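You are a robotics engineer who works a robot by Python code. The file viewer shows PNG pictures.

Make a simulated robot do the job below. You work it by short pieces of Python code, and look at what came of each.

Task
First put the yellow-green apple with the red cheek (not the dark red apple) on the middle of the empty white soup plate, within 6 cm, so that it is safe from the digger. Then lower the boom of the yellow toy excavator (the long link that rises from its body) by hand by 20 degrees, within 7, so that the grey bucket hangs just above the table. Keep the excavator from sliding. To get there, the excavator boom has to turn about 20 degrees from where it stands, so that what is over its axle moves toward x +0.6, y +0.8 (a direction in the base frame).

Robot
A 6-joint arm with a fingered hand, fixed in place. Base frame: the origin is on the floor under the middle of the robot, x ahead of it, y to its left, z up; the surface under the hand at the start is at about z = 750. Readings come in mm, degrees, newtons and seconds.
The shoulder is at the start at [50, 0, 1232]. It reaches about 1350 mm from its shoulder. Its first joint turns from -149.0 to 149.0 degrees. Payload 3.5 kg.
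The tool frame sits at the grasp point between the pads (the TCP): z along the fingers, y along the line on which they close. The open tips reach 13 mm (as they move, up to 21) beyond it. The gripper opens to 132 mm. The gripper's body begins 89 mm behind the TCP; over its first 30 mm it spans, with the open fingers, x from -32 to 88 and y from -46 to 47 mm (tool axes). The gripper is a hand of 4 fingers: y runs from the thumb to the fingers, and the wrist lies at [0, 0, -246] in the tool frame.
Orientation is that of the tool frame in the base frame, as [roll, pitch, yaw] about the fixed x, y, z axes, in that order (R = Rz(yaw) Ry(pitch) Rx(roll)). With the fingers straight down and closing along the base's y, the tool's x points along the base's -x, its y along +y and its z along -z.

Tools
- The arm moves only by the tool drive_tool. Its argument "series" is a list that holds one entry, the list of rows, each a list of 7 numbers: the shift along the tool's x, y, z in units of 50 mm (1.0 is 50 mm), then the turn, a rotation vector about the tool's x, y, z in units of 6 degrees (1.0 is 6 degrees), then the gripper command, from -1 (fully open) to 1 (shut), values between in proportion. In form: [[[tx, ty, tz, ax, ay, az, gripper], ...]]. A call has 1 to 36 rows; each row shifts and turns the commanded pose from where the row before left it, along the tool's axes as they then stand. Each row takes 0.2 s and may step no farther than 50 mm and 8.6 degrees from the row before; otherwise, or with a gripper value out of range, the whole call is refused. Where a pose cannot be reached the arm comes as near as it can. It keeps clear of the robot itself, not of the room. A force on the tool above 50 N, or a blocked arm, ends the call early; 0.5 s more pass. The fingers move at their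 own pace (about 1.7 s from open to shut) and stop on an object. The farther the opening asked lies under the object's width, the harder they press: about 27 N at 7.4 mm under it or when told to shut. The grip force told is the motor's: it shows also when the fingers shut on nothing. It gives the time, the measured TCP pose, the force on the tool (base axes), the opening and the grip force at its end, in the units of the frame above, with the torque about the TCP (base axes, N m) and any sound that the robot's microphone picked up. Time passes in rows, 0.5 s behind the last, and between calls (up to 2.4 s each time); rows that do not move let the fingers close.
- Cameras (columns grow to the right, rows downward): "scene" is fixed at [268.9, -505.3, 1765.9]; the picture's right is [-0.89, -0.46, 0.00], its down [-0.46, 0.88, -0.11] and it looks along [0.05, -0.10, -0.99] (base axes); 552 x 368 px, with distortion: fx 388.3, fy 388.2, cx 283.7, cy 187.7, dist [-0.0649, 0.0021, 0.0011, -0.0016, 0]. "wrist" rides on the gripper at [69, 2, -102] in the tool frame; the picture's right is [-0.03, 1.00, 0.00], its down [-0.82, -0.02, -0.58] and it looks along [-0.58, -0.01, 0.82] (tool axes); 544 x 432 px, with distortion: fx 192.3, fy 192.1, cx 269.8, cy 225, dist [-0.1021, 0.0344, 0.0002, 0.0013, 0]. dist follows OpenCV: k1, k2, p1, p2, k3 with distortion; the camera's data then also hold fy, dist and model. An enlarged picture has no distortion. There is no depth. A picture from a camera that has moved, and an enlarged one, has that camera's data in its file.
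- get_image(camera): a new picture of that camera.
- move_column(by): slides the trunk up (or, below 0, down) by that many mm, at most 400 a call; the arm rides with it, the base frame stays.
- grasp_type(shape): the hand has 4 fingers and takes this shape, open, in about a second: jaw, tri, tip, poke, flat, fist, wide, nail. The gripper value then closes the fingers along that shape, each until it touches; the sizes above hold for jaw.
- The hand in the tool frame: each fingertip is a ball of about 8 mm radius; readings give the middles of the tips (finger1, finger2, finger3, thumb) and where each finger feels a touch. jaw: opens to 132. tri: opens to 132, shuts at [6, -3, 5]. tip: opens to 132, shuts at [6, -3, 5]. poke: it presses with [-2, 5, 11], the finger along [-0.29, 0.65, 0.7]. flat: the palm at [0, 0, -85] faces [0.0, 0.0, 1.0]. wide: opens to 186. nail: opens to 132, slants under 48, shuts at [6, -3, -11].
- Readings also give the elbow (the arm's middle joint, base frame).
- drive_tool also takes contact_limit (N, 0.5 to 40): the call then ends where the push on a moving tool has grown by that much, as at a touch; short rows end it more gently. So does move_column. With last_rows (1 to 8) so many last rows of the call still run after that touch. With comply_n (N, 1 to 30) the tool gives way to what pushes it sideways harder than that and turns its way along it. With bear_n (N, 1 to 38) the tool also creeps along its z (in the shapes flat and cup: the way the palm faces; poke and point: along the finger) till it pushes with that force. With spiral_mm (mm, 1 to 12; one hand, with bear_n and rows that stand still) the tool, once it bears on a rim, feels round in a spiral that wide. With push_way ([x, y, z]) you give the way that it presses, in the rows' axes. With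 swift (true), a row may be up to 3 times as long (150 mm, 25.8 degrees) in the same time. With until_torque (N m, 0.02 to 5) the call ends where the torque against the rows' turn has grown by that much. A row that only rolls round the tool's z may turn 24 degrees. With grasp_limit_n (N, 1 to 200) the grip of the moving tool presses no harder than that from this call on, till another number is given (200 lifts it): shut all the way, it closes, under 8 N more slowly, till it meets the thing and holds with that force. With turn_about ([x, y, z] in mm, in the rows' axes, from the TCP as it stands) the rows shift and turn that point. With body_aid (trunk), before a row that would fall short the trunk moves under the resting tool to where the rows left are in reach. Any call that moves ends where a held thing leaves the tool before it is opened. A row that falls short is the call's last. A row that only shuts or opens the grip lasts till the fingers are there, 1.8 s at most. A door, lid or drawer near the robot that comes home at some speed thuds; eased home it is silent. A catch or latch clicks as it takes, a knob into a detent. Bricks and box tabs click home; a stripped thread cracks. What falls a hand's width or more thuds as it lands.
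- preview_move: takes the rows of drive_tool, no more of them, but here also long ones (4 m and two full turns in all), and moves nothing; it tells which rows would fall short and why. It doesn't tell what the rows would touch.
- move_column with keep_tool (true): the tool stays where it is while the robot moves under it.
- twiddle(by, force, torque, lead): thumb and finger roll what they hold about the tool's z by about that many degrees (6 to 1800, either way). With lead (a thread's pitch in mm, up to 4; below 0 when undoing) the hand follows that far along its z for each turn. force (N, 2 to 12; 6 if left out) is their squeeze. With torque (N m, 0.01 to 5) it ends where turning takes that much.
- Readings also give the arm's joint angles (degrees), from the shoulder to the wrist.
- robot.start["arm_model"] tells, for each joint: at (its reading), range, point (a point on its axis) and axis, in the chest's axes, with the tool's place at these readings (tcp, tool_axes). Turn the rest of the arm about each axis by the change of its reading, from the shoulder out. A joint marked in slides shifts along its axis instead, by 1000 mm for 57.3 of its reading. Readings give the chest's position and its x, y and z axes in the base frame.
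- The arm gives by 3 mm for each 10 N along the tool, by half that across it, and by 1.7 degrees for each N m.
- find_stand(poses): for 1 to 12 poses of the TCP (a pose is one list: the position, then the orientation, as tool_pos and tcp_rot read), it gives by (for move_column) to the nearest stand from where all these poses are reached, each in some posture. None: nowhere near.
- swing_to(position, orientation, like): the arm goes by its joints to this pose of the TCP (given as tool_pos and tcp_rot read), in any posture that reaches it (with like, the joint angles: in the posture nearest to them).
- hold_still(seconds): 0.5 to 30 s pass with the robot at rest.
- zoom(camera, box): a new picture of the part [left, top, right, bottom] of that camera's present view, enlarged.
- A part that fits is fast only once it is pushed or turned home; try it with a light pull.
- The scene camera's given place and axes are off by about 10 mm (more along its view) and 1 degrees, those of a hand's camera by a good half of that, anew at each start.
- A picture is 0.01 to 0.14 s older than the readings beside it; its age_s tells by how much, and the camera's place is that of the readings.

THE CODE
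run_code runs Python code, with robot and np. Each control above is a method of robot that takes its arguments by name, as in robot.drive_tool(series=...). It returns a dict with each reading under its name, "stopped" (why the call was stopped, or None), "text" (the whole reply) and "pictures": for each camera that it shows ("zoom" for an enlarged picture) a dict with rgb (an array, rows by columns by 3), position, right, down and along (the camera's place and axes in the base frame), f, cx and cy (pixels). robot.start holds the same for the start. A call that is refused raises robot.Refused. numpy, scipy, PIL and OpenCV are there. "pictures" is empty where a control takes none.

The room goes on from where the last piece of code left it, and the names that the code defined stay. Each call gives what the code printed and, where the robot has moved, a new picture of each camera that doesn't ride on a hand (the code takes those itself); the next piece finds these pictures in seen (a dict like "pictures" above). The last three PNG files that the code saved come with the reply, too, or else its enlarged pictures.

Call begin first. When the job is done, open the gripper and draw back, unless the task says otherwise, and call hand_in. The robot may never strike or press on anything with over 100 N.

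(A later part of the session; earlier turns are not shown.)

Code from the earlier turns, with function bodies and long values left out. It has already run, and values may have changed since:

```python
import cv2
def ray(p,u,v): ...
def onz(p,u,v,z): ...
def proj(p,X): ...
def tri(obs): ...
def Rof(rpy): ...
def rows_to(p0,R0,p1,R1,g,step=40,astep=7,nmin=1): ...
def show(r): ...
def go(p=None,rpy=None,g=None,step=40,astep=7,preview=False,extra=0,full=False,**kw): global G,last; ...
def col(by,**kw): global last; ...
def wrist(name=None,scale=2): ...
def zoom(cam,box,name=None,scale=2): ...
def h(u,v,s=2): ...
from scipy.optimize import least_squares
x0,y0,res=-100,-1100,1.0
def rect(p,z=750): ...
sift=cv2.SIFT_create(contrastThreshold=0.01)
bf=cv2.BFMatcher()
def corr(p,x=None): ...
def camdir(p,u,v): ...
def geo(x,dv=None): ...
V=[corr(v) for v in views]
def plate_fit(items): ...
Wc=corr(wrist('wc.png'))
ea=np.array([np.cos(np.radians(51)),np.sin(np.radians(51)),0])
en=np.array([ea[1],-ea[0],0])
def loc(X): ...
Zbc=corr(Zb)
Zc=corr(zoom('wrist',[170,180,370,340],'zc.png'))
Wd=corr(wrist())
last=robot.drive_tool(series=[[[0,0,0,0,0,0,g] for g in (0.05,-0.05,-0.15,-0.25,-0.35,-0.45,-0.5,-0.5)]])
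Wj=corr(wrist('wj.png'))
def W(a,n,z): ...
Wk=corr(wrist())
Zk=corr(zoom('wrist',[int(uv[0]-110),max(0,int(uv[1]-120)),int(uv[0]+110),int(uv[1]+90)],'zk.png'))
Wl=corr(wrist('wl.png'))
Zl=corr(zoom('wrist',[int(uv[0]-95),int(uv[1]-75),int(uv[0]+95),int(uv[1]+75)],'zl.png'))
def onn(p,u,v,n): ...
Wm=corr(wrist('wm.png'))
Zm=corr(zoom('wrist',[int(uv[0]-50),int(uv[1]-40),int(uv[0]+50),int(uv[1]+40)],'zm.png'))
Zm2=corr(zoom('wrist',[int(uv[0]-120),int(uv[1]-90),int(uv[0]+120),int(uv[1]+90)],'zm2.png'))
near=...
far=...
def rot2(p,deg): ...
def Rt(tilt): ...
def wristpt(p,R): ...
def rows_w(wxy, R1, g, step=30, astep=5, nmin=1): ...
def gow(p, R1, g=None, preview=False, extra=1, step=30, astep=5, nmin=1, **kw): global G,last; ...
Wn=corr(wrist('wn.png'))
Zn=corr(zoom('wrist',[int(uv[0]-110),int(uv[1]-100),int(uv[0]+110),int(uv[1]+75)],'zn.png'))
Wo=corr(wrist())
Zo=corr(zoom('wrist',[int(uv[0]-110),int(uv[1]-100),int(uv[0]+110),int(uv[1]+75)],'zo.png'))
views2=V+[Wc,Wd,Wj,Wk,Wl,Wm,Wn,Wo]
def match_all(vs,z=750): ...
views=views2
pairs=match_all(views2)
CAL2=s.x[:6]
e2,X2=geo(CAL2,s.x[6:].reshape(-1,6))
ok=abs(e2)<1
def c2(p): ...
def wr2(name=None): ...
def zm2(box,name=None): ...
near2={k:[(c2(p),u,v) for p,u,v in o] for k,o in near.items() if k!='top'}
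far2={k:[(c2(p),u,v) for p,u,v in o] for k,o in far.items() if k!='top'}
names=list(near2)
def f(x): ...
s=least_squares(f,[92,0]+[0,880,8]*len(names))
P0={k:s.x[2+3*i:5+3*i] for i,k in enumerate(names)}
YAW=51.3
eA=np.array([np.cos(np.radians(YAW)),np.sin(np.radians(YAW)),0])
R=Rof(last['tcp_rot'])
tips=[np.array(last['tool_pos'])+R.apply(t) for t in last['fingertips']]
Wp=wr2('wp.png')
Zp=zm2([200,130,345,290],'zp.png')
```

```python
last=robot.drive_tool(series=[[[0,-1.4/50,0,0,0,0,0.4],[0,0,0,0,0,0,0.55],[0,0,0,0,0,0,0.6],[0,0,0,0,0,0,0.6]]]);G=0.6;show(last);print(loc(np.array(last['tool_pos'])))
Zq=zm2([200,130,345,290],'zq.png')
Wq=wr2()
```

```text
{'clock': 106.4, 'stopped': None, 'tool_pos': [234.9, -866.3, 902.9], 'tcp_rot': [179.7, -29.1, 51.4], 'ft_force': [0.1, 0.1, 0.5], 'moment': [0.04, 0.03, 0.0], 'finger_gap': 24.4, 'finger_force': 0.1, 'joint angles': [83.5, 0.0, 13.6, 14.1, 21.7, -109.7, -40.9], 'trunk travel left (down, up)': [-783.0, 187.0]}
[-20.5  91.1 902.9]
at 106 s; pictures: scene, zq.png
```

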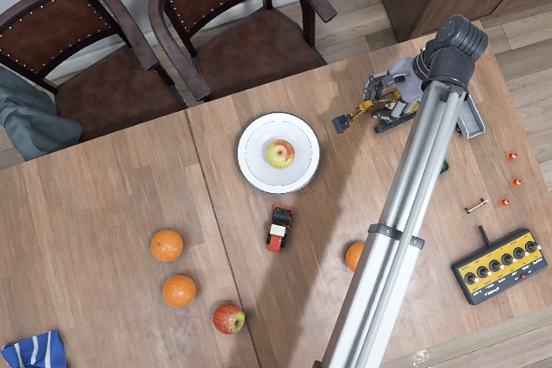

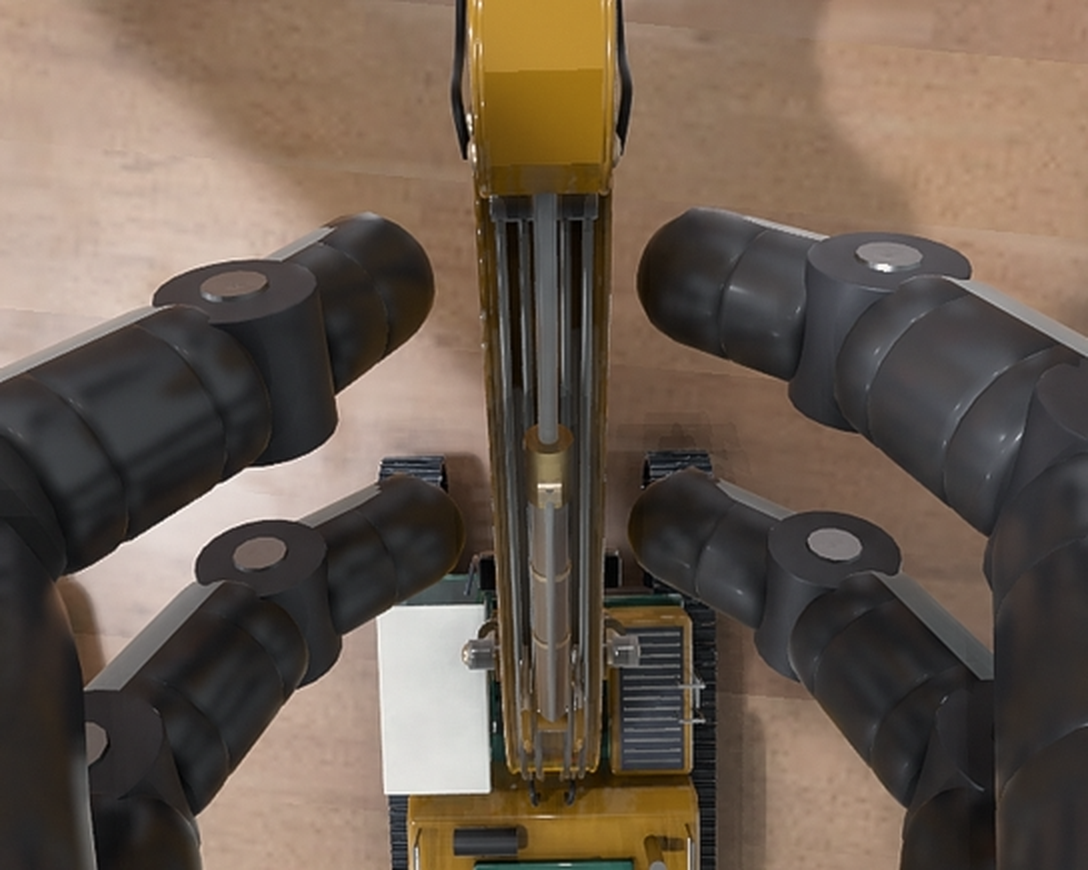

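```python
G=1.0
last=robot.drive_tool(series=[[[0,0,0,0,0,0,1.0]]*4],grasp_limit_n=7);print(last['text'])
last=robot.drive_tool(series=[[[0,0,0,0,0,0,1.0]]*4],grasp_limit_n=12);print(last['text'])
print(loc(np.array(last['tool_pos'])))
Zr=zm2([200,130,345,290],'zr.png')
Wr=wr2()
SZ0=zoom('scene',[325,75,430,145],'sz.png')
```

```text
clock: 108.2
tool_pos: [235.1, -866.3, 902.7]
tcp_rot: [179.7, -29.1, 51.4]
ft_force: [0.8, 0.3, 0.2]
mean force: [0.34, 0.06, 0.3]
moment: [0.01, -0.01, 0.0]
finger_gap: 9.5
finger_force: 6.7
shape: jaw
fingertips: [[18.4, 12.2, 5.2], [-18.0, 13.0, 5.2], [-17.6, -12.8, 5.8], [17.6, -12.1, 5.1]]
touch: [[17.9, 7.0, 5.1], [-17.7, 6.5, 5.8], [-18.5, -6.4, 5.0], [17.9, -7.0, 5.3]]
joint angles: [83.5, 0.0, 13.6, 14.1, 21.7, -109.7, -41.0]
elbow: [148.5, -856.0, 1119.9]
joints allow a turn about the tool's z of: [210.0, -130.0]
trunk travel left (down, up): [-783.0, 187.0]
chest position: [-0.6, -0.7, 1118.0]
chest axes: [[1.0, 0.0, -0.0001], [0.0, 1.0, 0.0002], [0.0001, -0.0002, 1.0]]
clock: 109.1
tool_pos: [235.0, -866.3, 902.7]
tcp_rot: [179.7, -29.1, 51.4]
ft_force: [-0.1, 0.3, -0.1]
mean force: [0.24, -0.07, -0.21]
moment: [0.0, -0.01, 0.01]
finger_gap: 8.6
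finger_force: 11.7
shape: jaw
fingertips: [[18.4, 12.2, 5.2], [-18.0, 13.0, 5.2], [-17.6, -12.8, 5.8], [17.6, -12.1, 5.1]]
touch: [[18.7, 7.3, 4.9], [-18.2, 7.0, 4.5], [-17.6, -6.3, 5.6], [17.8, -5.7, 5.0]]
joint angles: [83.5, 0.0, 13.6, 14.1, 21.7, -109.7, -41.0]
elbow: [148.5, -856.0, 1119.9]
joints allow a turn about the tool's z of: [210.0, -130.0]
trunk travel left (down, up): [-783.0, 187.0]
chest position: [-0.6, -0.7, 1118.0]
chest axes: [[1.0, 0.0, -0.0001], [0.0, 1.0, 0.0002], [0.0001, -0.0002, 1.0]]
[-20.5  91.2 902.7]
at 109 s; pictures: scene, zr.png, sz.png
```

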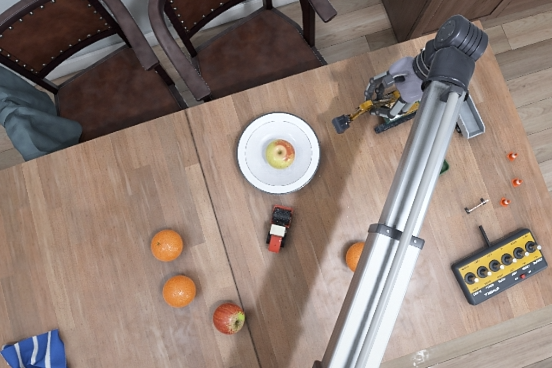

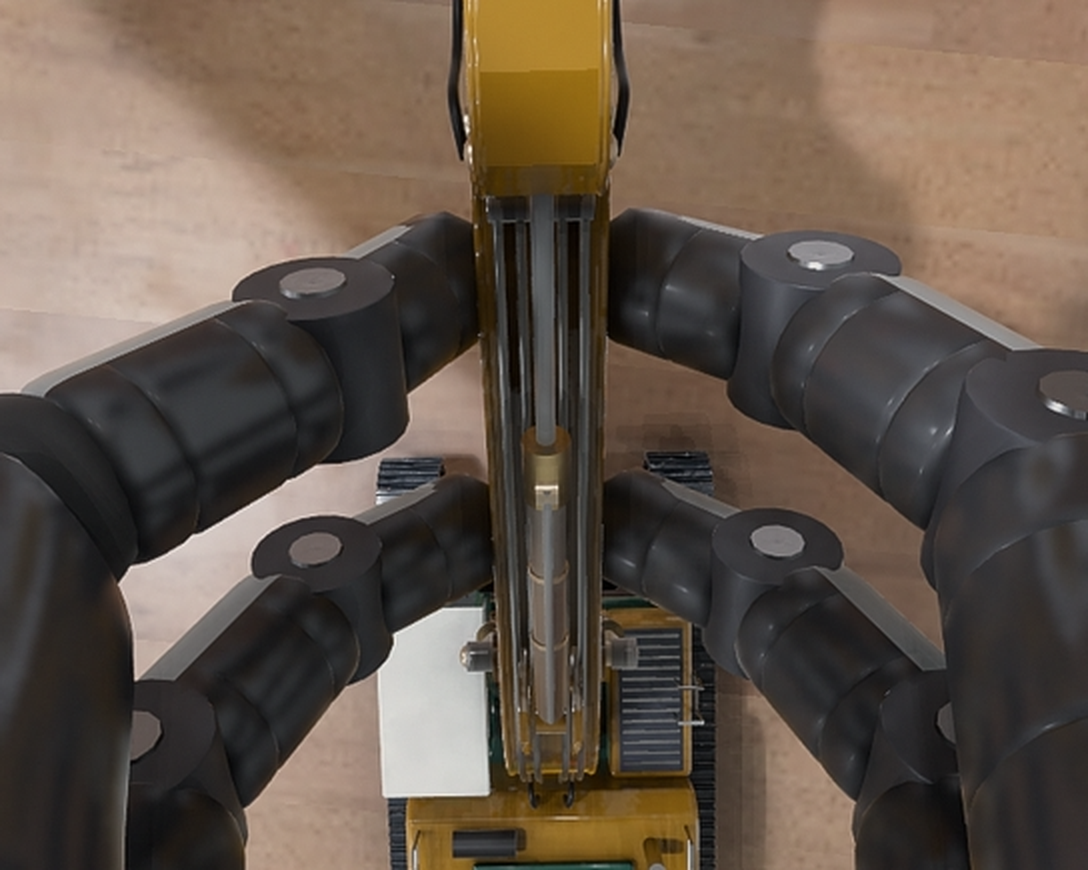

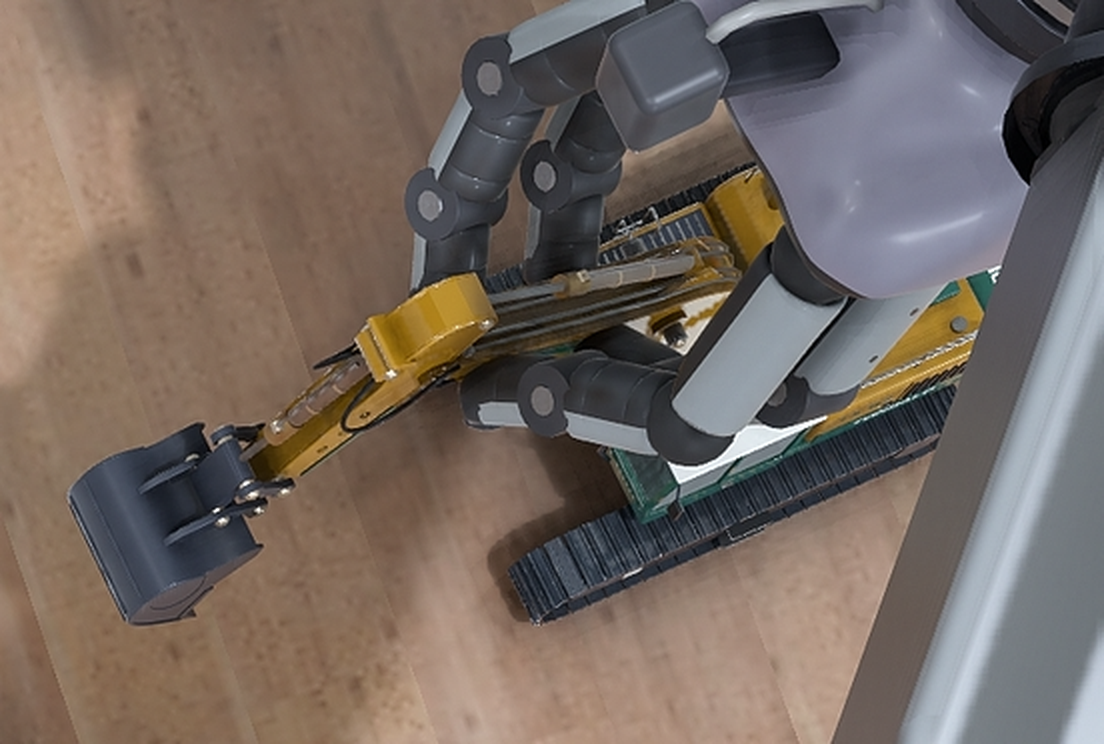

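```python
tilt0=29.1;T0=np.array([-19.0,903.2])
def zt(t): t=np.radians(t);return np.array([np.sin(t),-np.cos(t)])
def xt(t): t=np.radians(t);return np.array([np.cos(t),np.sin(t)])
Wr0=T0-246*zt(tilt0)
th=0.0;colsum=0.0
def arc(dth,per=0.5,lim=9,da=0.0):
    global th,last
    n=max(1,int(round(abs(dth)/per)));rows=[]
    for i in range(n):
        t0=th+dth*i/n;t1=th+dth*(i+1)/n
        dw=np.array([rot2(Wr0,t1)[0]-rot2(Wr0,t0)[0]+da/n,0])
        d=dw+246*(zt(tilt0-t1)-zt(tilt0-t0))
        rows.append([float(d@xt(tilt0-t0)/50),0,float(d@zt(tilt0-t0)/50),0,float(-(t1-t0)/6),0,1.0])
    rows+=[[0,0,0,0,0,0,1.0]]*3
    last=robot.drive_tool(series=[rows],contact_limit=lim);th+=dth
    rep()
def rep():
    F=np.array(last.get('mean force',last['ft_force']));M=np.array(last['moment'])
    print('th',th,'stop',last['stopped'],'tcp',loc(np.array(last['tool_pos'])),'ideal',rot2(T0,th),'rot',last['tcp_rot'],'F a,n,z',np.array([F@ea,F@en,F[2]]),'M',np.round([M@ea,M@en,M[2]],2).tolist(),'ideal dz %.1f col %.1f'%(rot2(Wr0,th)[1]-Wr0[1],colsum),'gap',last['finger_gap'])
    print('  touch',last.get('touch'),[l for l in last['text'].split('\n') if 'reach' in l or 'sound' in l or 'heard' in l])
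arc(3)
SZ=zoom('scene',[325,75,430,145],'sz.png')
Zs=zm2([200,130,345,290],'zs.png')
```

```text
th 3.0 stop None tcp [-13.3  90.7 897.1] ideal [-13.7 899.3] rot [179.7, -26.2, 51.5] F a,n,z [1.8 0.3 2.9] M [-0.02, -0.05, -0.01] ideal dz 2.1 col 0.0 gap 8.7
  touch [[18.3, 7.2, 5.7], [-18.2, 7.4, 4.8], [-18.4, -6.1, 4.6], [18.3, -5.9, 5.2]] []
at 111 s; pictures: scene, sz.png, zs.png
```

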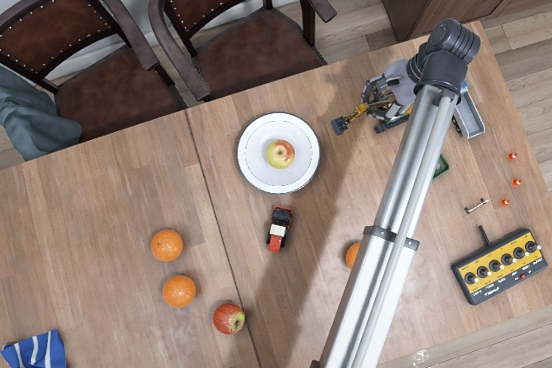

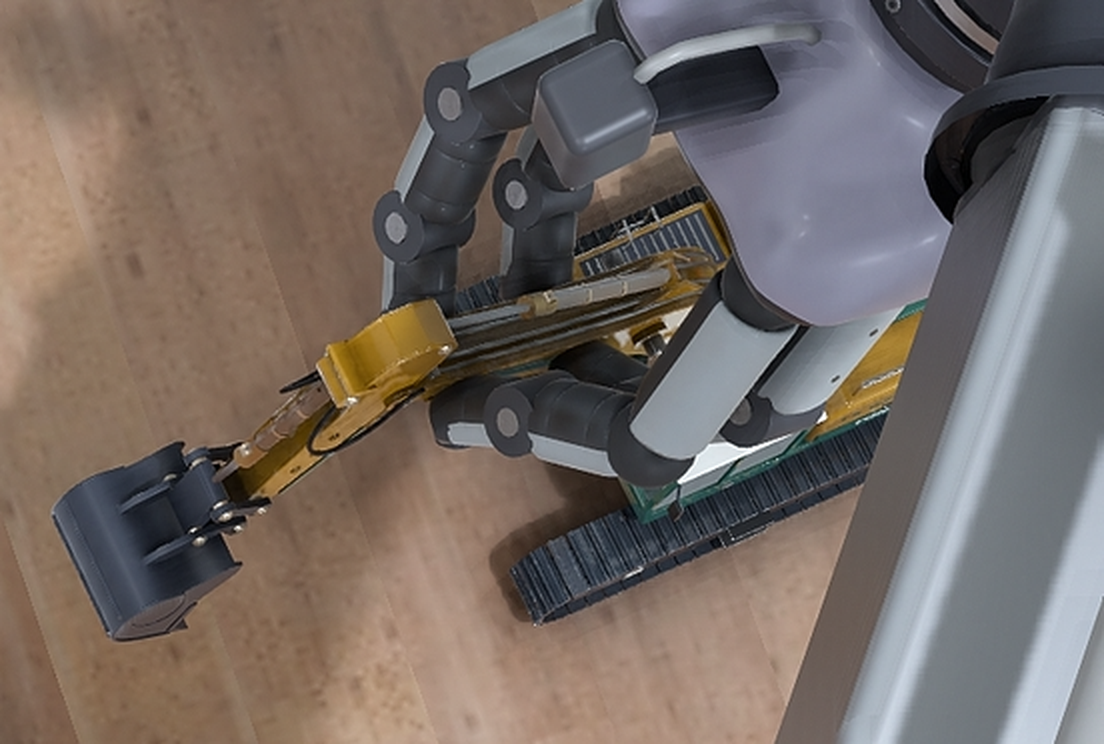

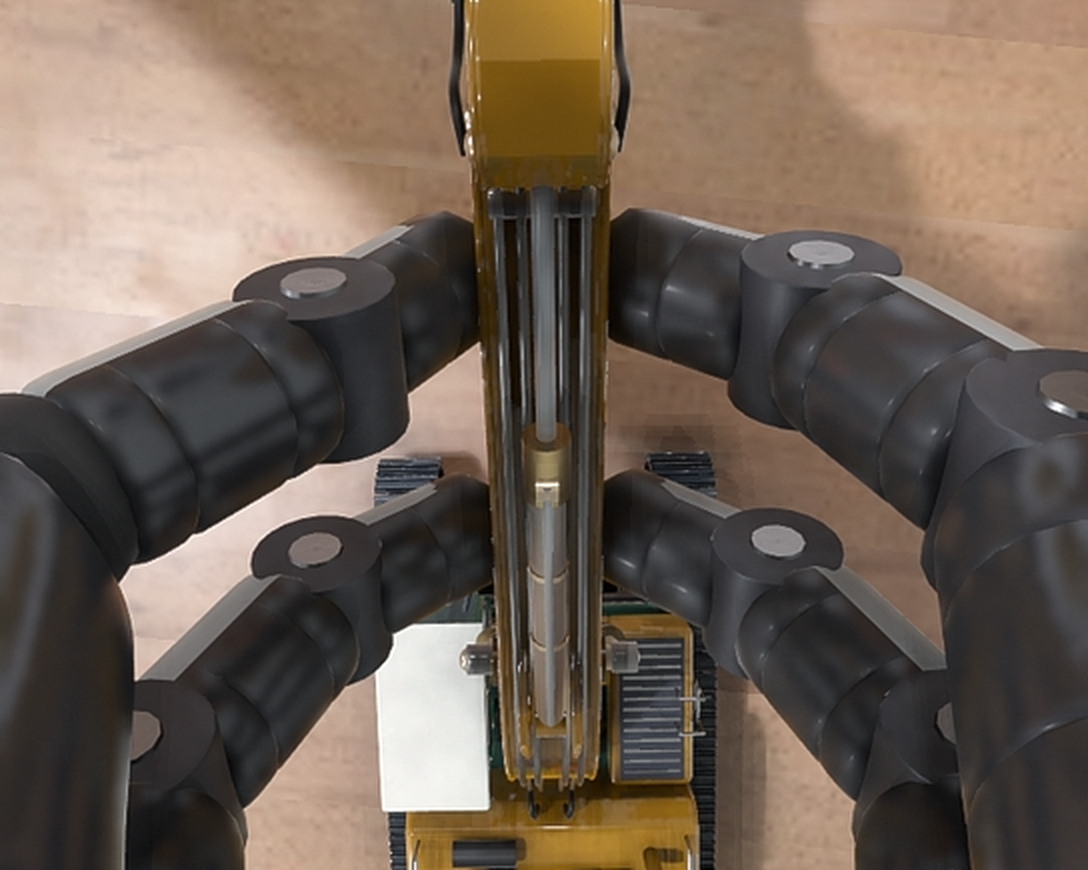

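```python
def colc(by):
    global last,colsum
    last=robot.move_column(by=by);colsum+=by
    last=robot.hold_still(seconds=0.5);rep()
colc(1.5)
arc(4)
arc(4)
SZ=zoom('scene',[325,75,430,145],'sz.png')
Zs=zm2([200,130,345,290],'zs.png')
```

```text
th 3.0 stop None tcp [-14.   91.7 897.7] ideal [-13.7 899.3] rot [179.8, -26.3, 51.4] F a,n,z [-0.1 -0.1 -0.2] M [0.01, -0.06, -0.02] ideal dz 2.1 col 1.5 gap 8.6
  touch [[17.9, 7.1, 5.1], [-18.5, 7.1, 4.6], [-17.9, -6.3, 5.4], [18.6, -6.0, 4.9]] []
th 7.0 stop None tcp [ -6.8  90.8 889.8] ideal [ -7.  893.7] rot [179.8, -22.4, 51.3] F a,n,z [1.2 0.1 2.3] M [0.0, -0.11, -0.01] ideal dz 3.5 col 1.5 gap 8.6
  touch [[17.7, 7.4, 5.2], [-17.8, 6.6, 4.9], [-17.9, -6.3, 4.8], [18.0, -5.8, 5.6]] []
th 11.0 stop None tcp [ -0.7  91.3 885.5] ideal [ -0.6 887.7] rot [179.8, -18.2, 51.5] F a,n,z [-1.   0.7  0.3] M [-0.01, -0.09, 0.02] ideal dz 3.3 col 1.5 gap 9.1
  touch [[18.0, 6.8, 5.0], [-17.3, 6.8, 4.5], [-17.7, -5.9, 5.2], [18.8, -6.0, 4.7]] []
at 117 s; pictures: scene, sz.png, zs.png
```

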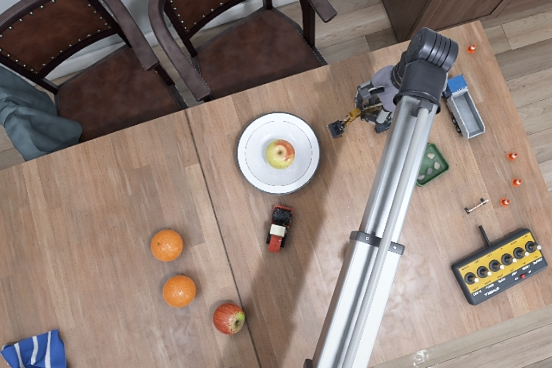

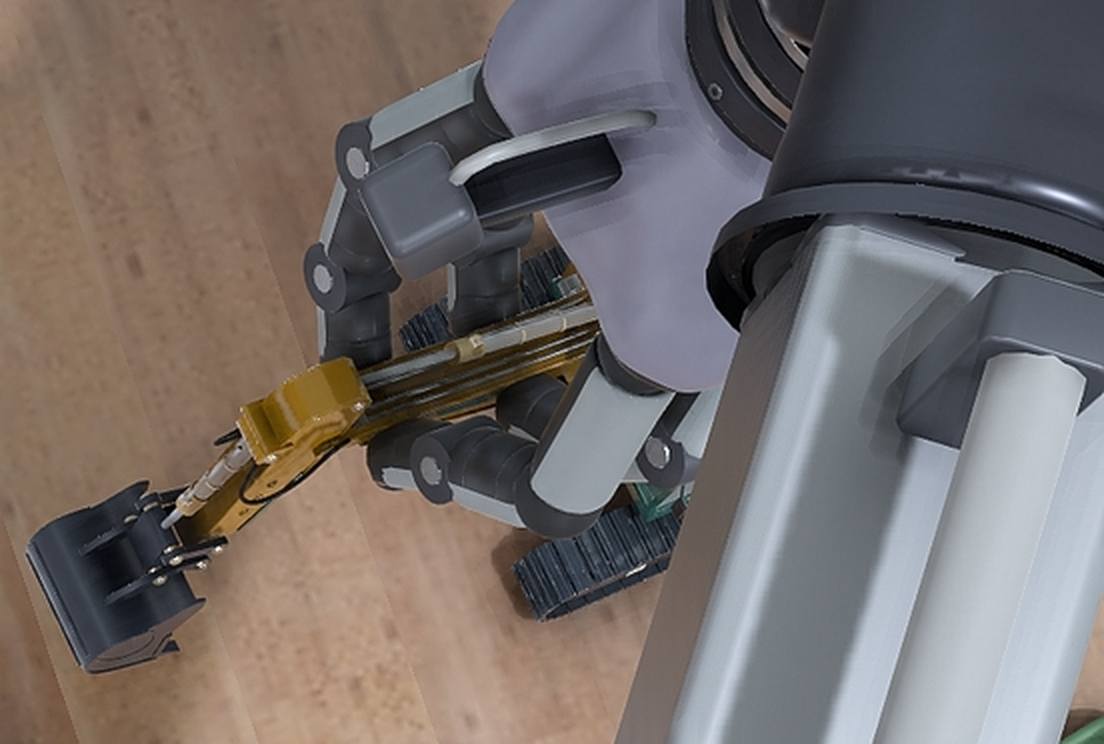

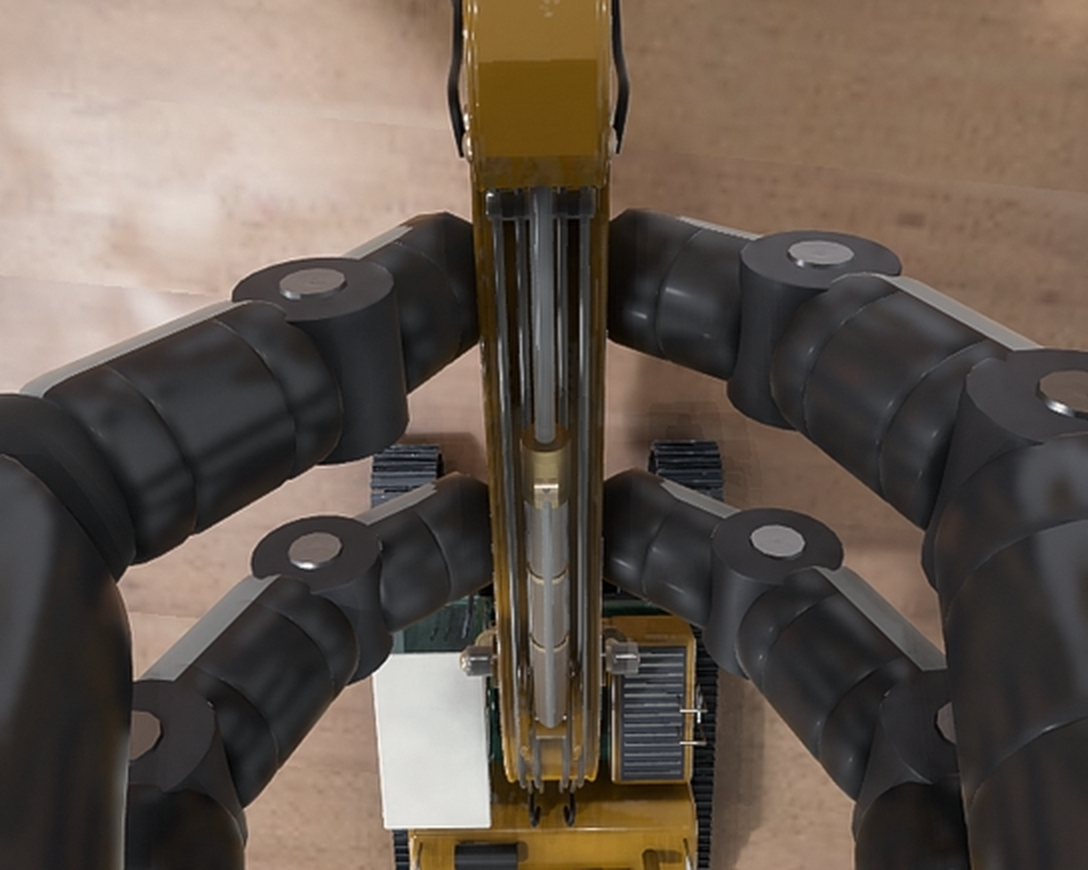

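```python
colc(-1.2)
arc(3)
colc(-1.5)
arc(2)
colc(-1.5)
arc(1.5)
SZ=zoom('scene',[325,75,430,145],'sz.png')
Zs=zm2([200,130,345,290],'zs.png')
Ws=wr2('ws.png')
```

```text
th 11.0 stop None tcp [ -0.7  89.6 884.3] ideal [ -0.6 887.7] rot [179.8, -18.3, 51.5] F a,n,z [0.5 0.4 2.7] M [-0.01, -0.15, 0.01] ideal dz 3.3 col 0.3 gap 9.1
  touch [[17.7, 6.5, 4.9], [-18.2, 6.5, 5.7], [-17.8, -7.4, 5.6], [18.0, -5.7, 5.0]] []
th 14.0 stop None tcp [  3.4  89.5 880.4] ideal [  3.8 882.8] rot [179.7, -15.1, 51.5] F a,n,z [-1.4 -0.4  0.2] M [-0.02, -0.05, 0.0] ideal dz 2.2 col 0.3 gap 9.1
  touch [[18.3, 6.6, 5.0], [-17.9, 7.2, 4.9], [-18.1, -5.9, 5.3], [18.1, -6.1, 5.4]] []
th 14.0 stop None tcp [  4.3  91.  879.8] ideal [  3.8 882.8] rot [179.7, -15.0, 51.4] F a,n,z [0.6 0.1 1.2] M [0.02, -0.08, -0.03] ideal dz 2.2 col -1.2 gap 9.1
  touch [[18.2, 7.1, 4.9], [-17.8, 7.4, 6.0], [-17.8, -5.6, 4.6], [17.4, -5.2, 5.3]] []
th 16.0 stop None tcp [  6.1  90.4 876.8] ideal [  6.7 879.5] rot [179.6, -13.2, 51.5] F a,n,z [-1.  -0.3 -0.2] M [0.03, -0.08, 0.0] ideal dz 0.9 col -1.2 gap 9.1
  touch [[17.6, 6.9, 5.3], [-18.3, 7.3, 5.1], [-18.1, -6.6, 4.7], [18.2, -7.0, 5.1]] []
th 16.0 stop None tcp [  7.8  91.8 874.7] ideal [  6.7 879.5] rot [179.6, -13.1, 51.5] F a,n,z [1.4 0.2 3. ] M [0.03, -0.14, 0.02] ideal dz 0.9 col -2.7 gap 9.1
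  touch [[18.4, 7.0, 5.0], [-17.9, 7.3, 4.9], [-18.4, -6.3, 4.7], [18.5, -6.0, 5.4]] []
th 17.5 stop None tcp [ 10.3  91.2 874.1] ideal [  8.7 876.9] rot [179.6, -11.5, 51.3] F a,n,z [-1.7 -0.   0.1] M [0.03, -0.11, 0.02] ideal dz -0.2 col -2.7 gap 9.1
  touch [[18.7, 7.1, 5.3], [-17.6, 6.3, 4.8], [-17.6, -7.2, 5.0], [18.0, -7.1, 5.4]] []
at 125 s; pictures: scene, sz.png, zs.png, ws.png
```

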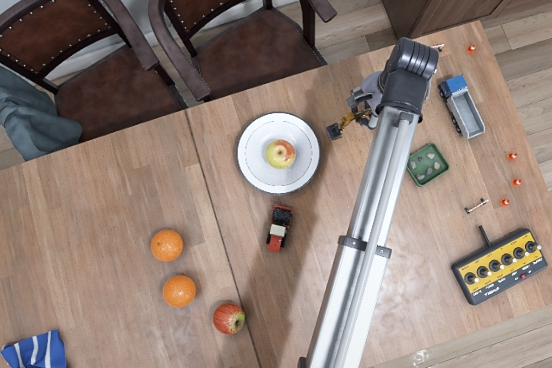

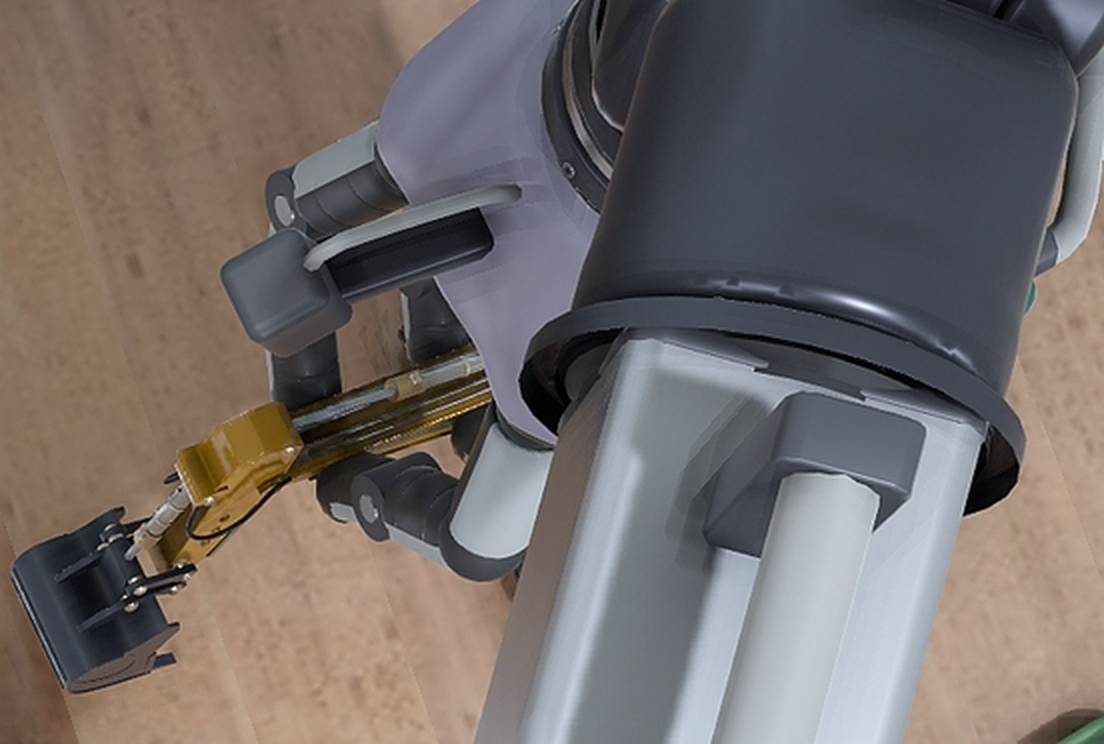

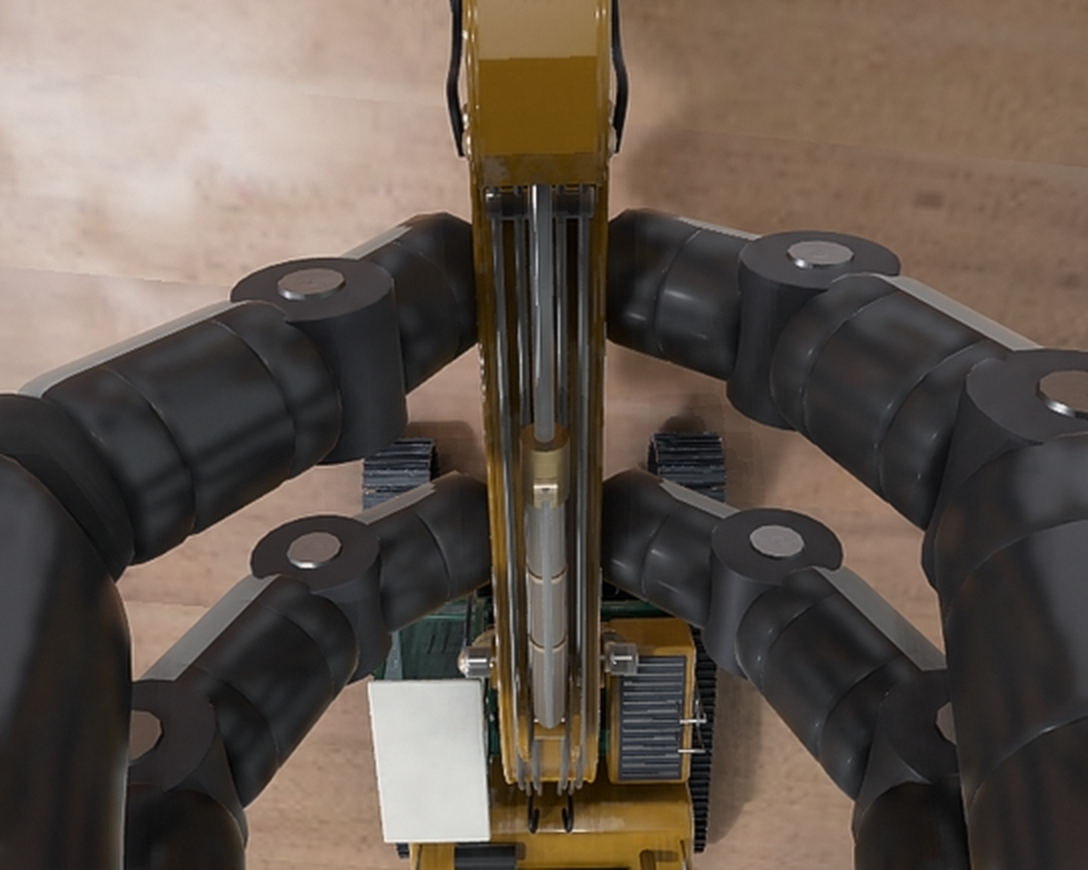

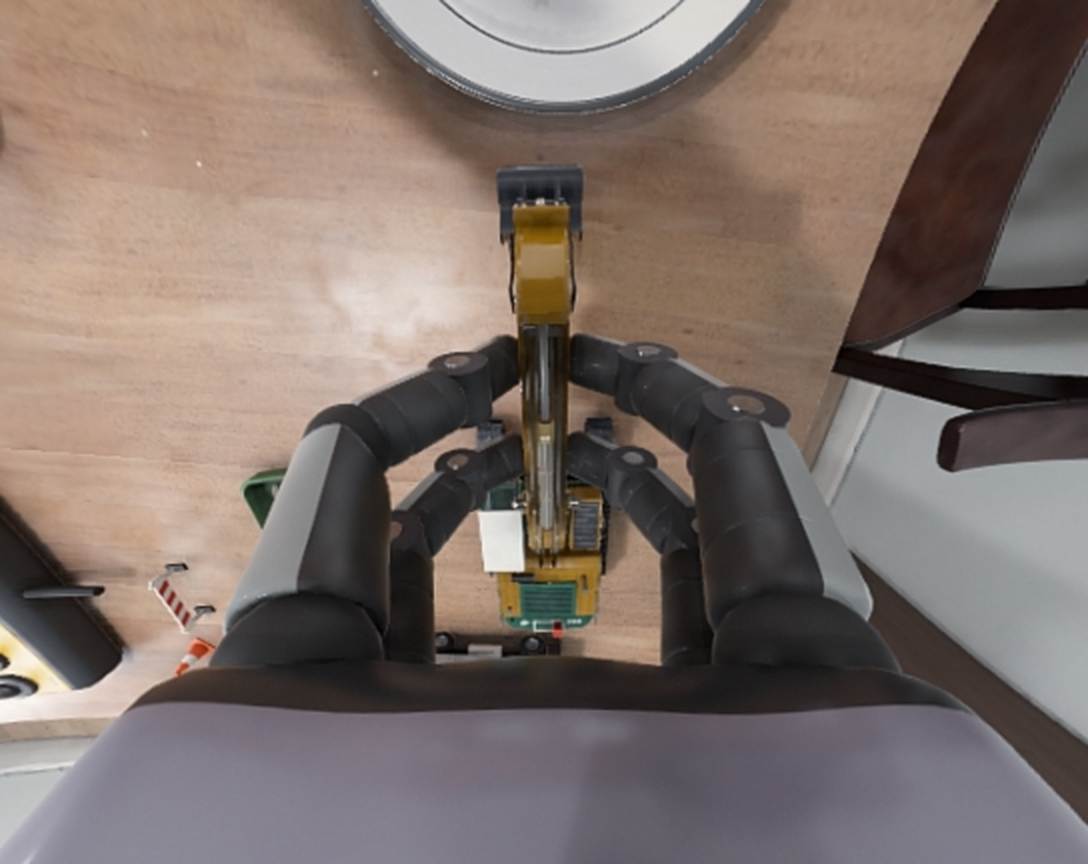

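```python
ref={}
ref['cabFL']=tri([(c2(Zn),*h(442,529)),(c2(Zo),*h(425,570)),(Zp,*h(369,608)),(c2(Zbc),*h(453,476)),(c2(Zc),*h(313,218))])
ref['cabRL']=tri([(c2(Zn),*h(448,649)),(c2(Zo),*h(432,713)),(Zp,*h(375,795)),(c2(Zbc),*h(323,476))])
ref['switch']=tri([(c2(Zn),*h(581,812)),(Wp,*h(557,644)),(c2(Zbc),*h(154,575)),(c2(Zl),*h(967,392)),(c2(Zm2),*h(964,369))])
for k,(X,e) in ref.items(): print(k,loc(X),e,proj(Zs,X)[0]*2+.5,proj(Ws,X)[0]*2+.5)
for nm,Z,pts in (('Zp',Zp,[(405,458),(672,452)]),('Zs',Zs,[(398,439),(686,433)])):
    print(nm,[loc(onz(Z,*h(*p),764)) for p in pts])
Zt=zm2([225,225,320,330],'zt.png')
print([proj(Zt,X)[0]*2+.5 for X,e in ref.values()])
```

```text
cabFL [-55.7  57.5 827.9] [0.7, 0.8, 1.4, 1.5, 1.5] [373.  675.3] [480.7 509.2]
cabRL [-94.8  57.7 831. ] [0.4, 0.2, 0.8, 1.4] [387.1 843.3] [486.4 571.9]
switch [-158.7   99.4  818. ] [0.3, 0.7, 1.4, 0.5, 0.4] [ 583.6 1007.7] [560.1 631.8]
Zp [array([-30.4,  56.9, 764. ]), array([-29.8, 127.2, 764. ])]
Zs [array([-30. ,  56.4, 764. ]), array([-29.6, 125.8, 764. ])]
[array([283.8, 236.7]), array([305.2, 492.2]), array([604.1, 742.2])]
at 125 s; pictures: zt.png
```

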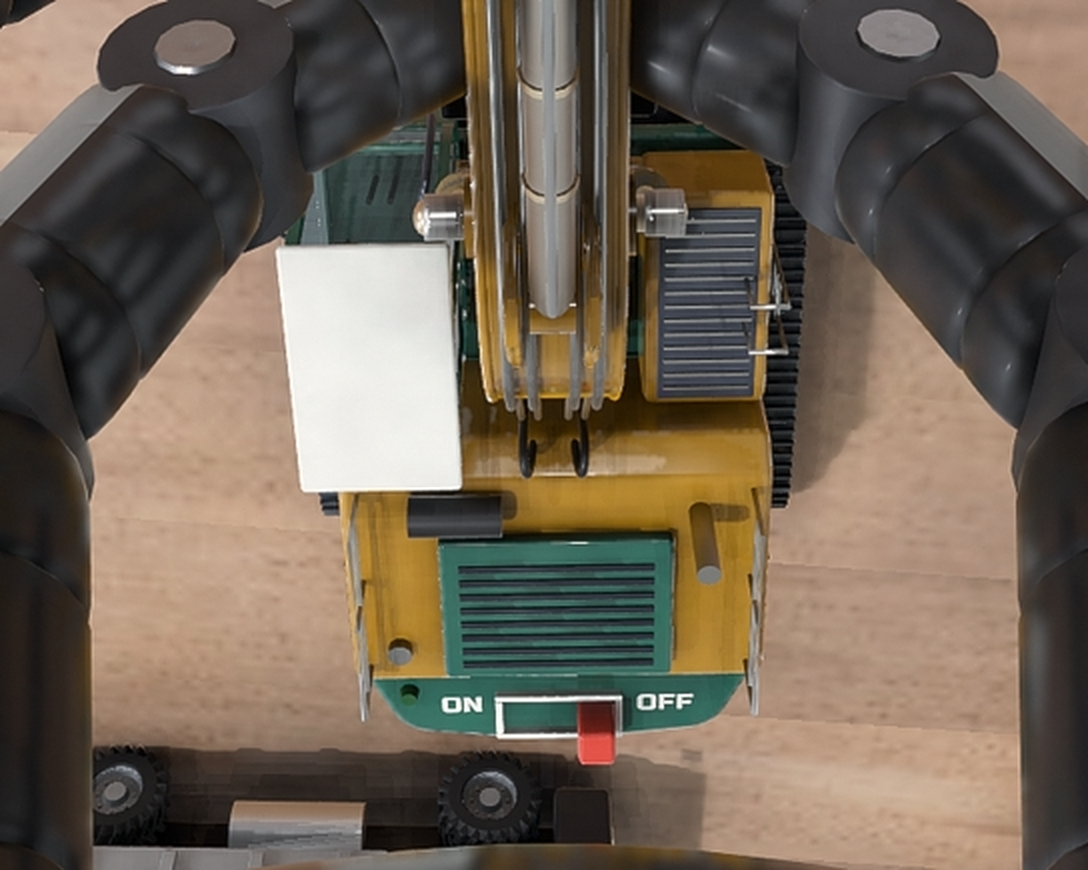

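```python
colc(-1.5)
arc(1.0)
colc(-1.0)
arc(1.0)
colc(-0.6)
Zu=zm2([200,130,345,290])
Wu=wr2()
last=robot.drive_tool(series=[[[0,0,0,0,0,0,g] for g in (0.85,0.78,0.7,0.6,0.5,0.4,0.3,0.2,0.2)]]);G=0.2;print(last['text'])
Zv=zm2([200,130,345,290],'zv.png')
Wv=wr2('wv.png')
```

```text
th 17.5 stop None tcp [ 11.   89.8 871.9] ideal [  8.7 876.9] rot [179.6, -11.5, 51.3] F a,n,z [0.9 0.1 2. ] M [0.01, -0.12, 0.03] ideal dz -0.2 col -4.2 gap 9.1
  touch [[18.2, 6.5, 4.5], [-17.9, 6.7, 5.0], [-18.1, -6.6, 5.6], [17.7, -6.5, 5.2]] []
th 18.5 stop None tcp [ 10.   91.1 871.4] ideal [ 10.1 875.2] rot [179.8, -10.7, 51.3] F a,n,z [0.3 0.8 0.1] M [-0.01, -0.11, 0.04] ideal dz -1.2 col -4.2 gap 9.2
  touch [[18.2, 6.9, 5.1], [-17.7, 6.7, 4.6], [-17.5, -6.2, 5.0], [17.9, -6.9, 5.1]] []
th 18.5 stop None tcp [ 11.2  90.6 870.4] ideal [ 10.1 875.2] rot [179.8, -10.7, 51.3] F a,n,z [1.1 0.9 2.8] M [-0.01, -0.14, 0.05] ideal dz -1.2 col -5.2 gap 9.4
  touch [[17.4, 7.3, 5.8], [-18.0, 7.4, 4.7], [-18.3, -5.7, 4.8], [18.0, -7.2, 4.6]] []
th 19.5 stop None tcp [ 12.   89.6 870. ] ideal [ 11.3 873.4] rot [179.5, -9.5, 51.4] F a,n,z [-1.2  0.2 -0.1] M [-0.0, -0.11, 0.01] ideal dz -2.2 col -5.2 gap 9.2
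  touch [[18.2, 7.0, 5.0], [-17.9, 6.5, 5.5], [-18.2, -6.1, 5.5], [18.0, -7.2, 5.4]] []
th 19.5 stop None tcp [ 12.5  89.8 868.6] ideal [ 11.3 873.4] rot [179.5, -9.5, 51.4] F a,n,z [ 1.2 -0.1  1.8] M [-0.03, -0.17, 0.03] ideal dz -2.2 col -5.8 gap 9.2
  touch [[17.9, 7.1, 4.8], [-17.7, 6.6, 5.3], [-17.6, -6.7, 4.7], [17.9, -7.0, 5.8]] []
clock: 134.3
tool_pos: [254.4, -840.1, 868.6]
tcp_rot: [179.6, -9.8, 51.5]
ft_force: [0.1, -0.1, 0.0]
mean force: [0.12, 0.07, 0.43]
moment: [0.03, 0.01, 0.02]
finger_gap: 51.3
finger_force: 0.0
shape: jaw
fingertips: [[18.3, 34.3, 4.7], [-17.6, 33.4, 6.0], [-17.7, -33.9, 4.9], [17.7, -34.7, 4.8]]
joint angles: [78.5, 0.0, 11.5, 12.0, 7.9, -95.9, -39.6]
elbow: [207.4, -770.7, 1111.1]
joints allow a turn about the tool's z of: [210.0, -130.0]
trunk travel left (down, up): [-777.0, 193.0]
chest position: [-0.3, 0.7, 1112.2]
chest axes: [[1.0, 0.0, 0.0], [0.0, 1.0, 0.0], [0.0, 0.0, 1.0]]
at 134 s; pictures: scene, zv.png, wv.png
```

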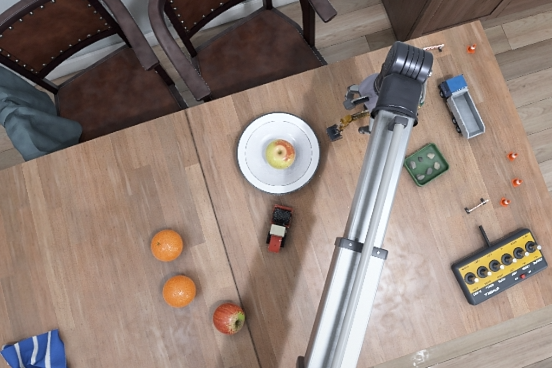

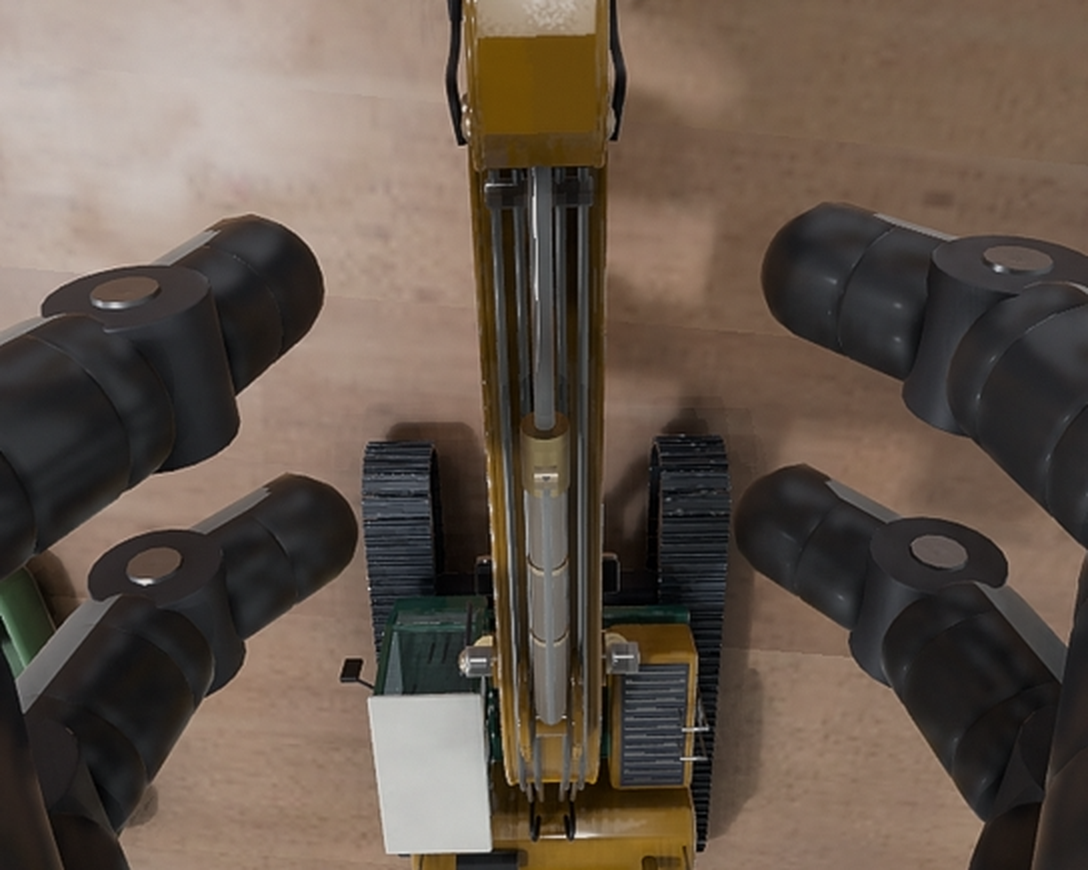

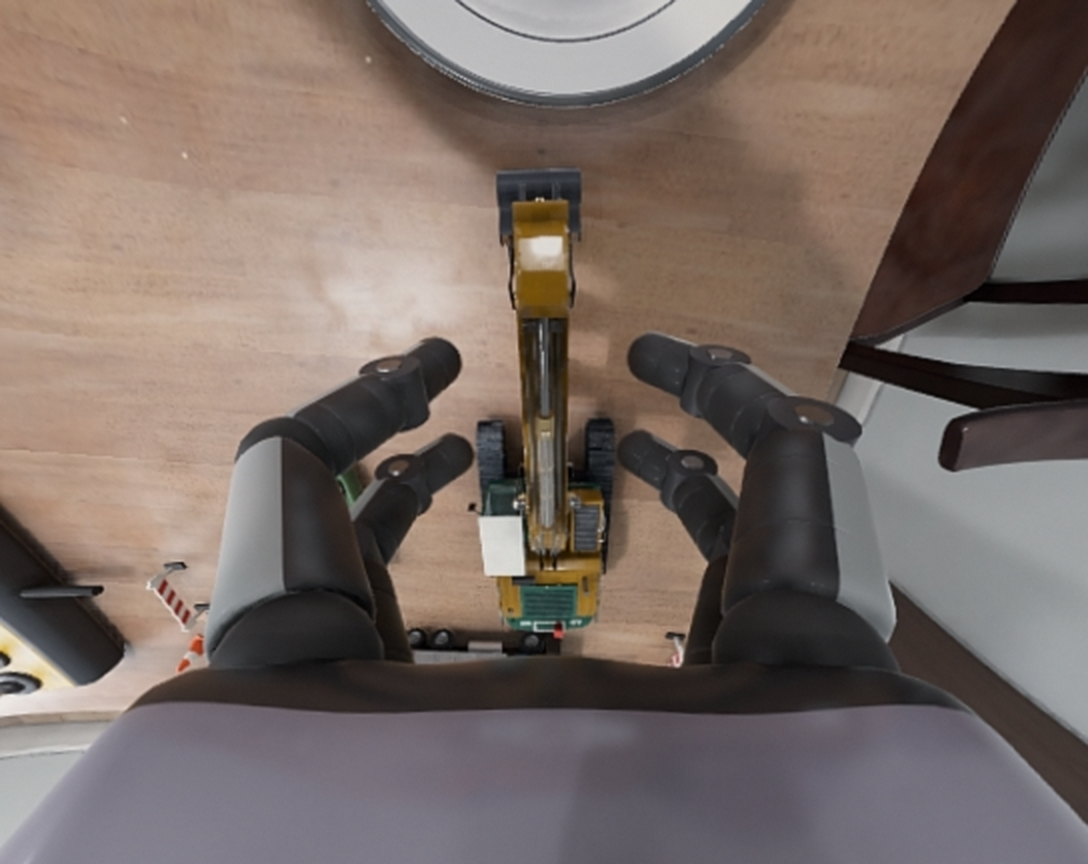

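```python
col(100,contact_limit=5)
col(40)
gow(W(15,-15,0),Rof([180,0,141]),g=-1,step=25,astep=5)
Wx=wr2()
uv=proj(Wx,W(-10,90,830))[0]
Zx=zm2([uv[0]-100,uv[1]-80,uv[0]+100,uv[1]+80],'zx.png')
col(870-last['tool_pos'][2],contact_limit=5)
Wy=wr2()
uv=proj(Wy,W(0,90,825))[0];print(uv)
Zy=zm2([uv[0]-115,uv[1]-90,uv[0]+115,uv[1]+90],'zy.png')
```

```text
{'clock': 141.1, 'stopped': None, 'tool_pos': [255.4, -839.7, 969.8], 'tcp_rot': [179.6, -9.8, 51.5], 'ft_force': [0.0, 0.0, 0.4], 'moment': [0.02, 0.02, 0.0], 'finger_gap': 51.3, 'finger_force': 0.1, 'joint angles': [78.5, 0.0, 11.5, 12.0, 7.9, -95.9, -39.5], 'trunk travel left (down, up)': [-877.0, 93.0]}
{'clock': 142.1, 'stopped': None, 'tool_pos': [255.5, -839.7, 1009.2], 'tcp_rot': [179.6, -9.8, 51.5], 'ft_force': [-0.5, -0.2, 0.5], 'moment': [0.0, 0.01, -0.02], 'finger_gap': 51.3, 'finger_force': 0.1, 'joint angles': [78.5, 0.0, 11.5, 12.0, 7.9, -95.8, -39.5], 'trunk travel left (down, up)': [-917.0, 53.0]}
{'clock': 146.1, 'stopped': None, 'tool_pos': [173.7, -772.5, 1005.2], 'tcp_rot': [179.8, 0.1, 140.8], 'ft_force': [0.7, -0.1, 0.6], 'moment': [0.0, -0.01, 0.01], 'finger_gap': 131.0, 'finger_force': 0.2, 'joint angles': [81.0, 0.0, 8.4, 8.9, 0.2, -90.1, -131.7], 'trunk travel left (down, up)': [-917.0, 53.0]}
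{'clock': 155.1, 'stopped': None, 'tool_pos': [174.2, -772.7, 870.9], 'tcp_rot': [179.8, 0.1, 140.6], 'ft_force': [0.8, 0.9, 0.2], 'moment': [0.0, 0.07, 0.01], 'finger_gap': 131.0, 'finger_force': 0.1, 'joint angles': [81.0, 0.0, 8.5, 8.9, 0.2, -90.1, -131.6], 'trunk travel left (down, up)': [-782.0, 188.0]}
[261.2 265.7]
at 155 s; pictures: scene, zx.png, zy.png
```

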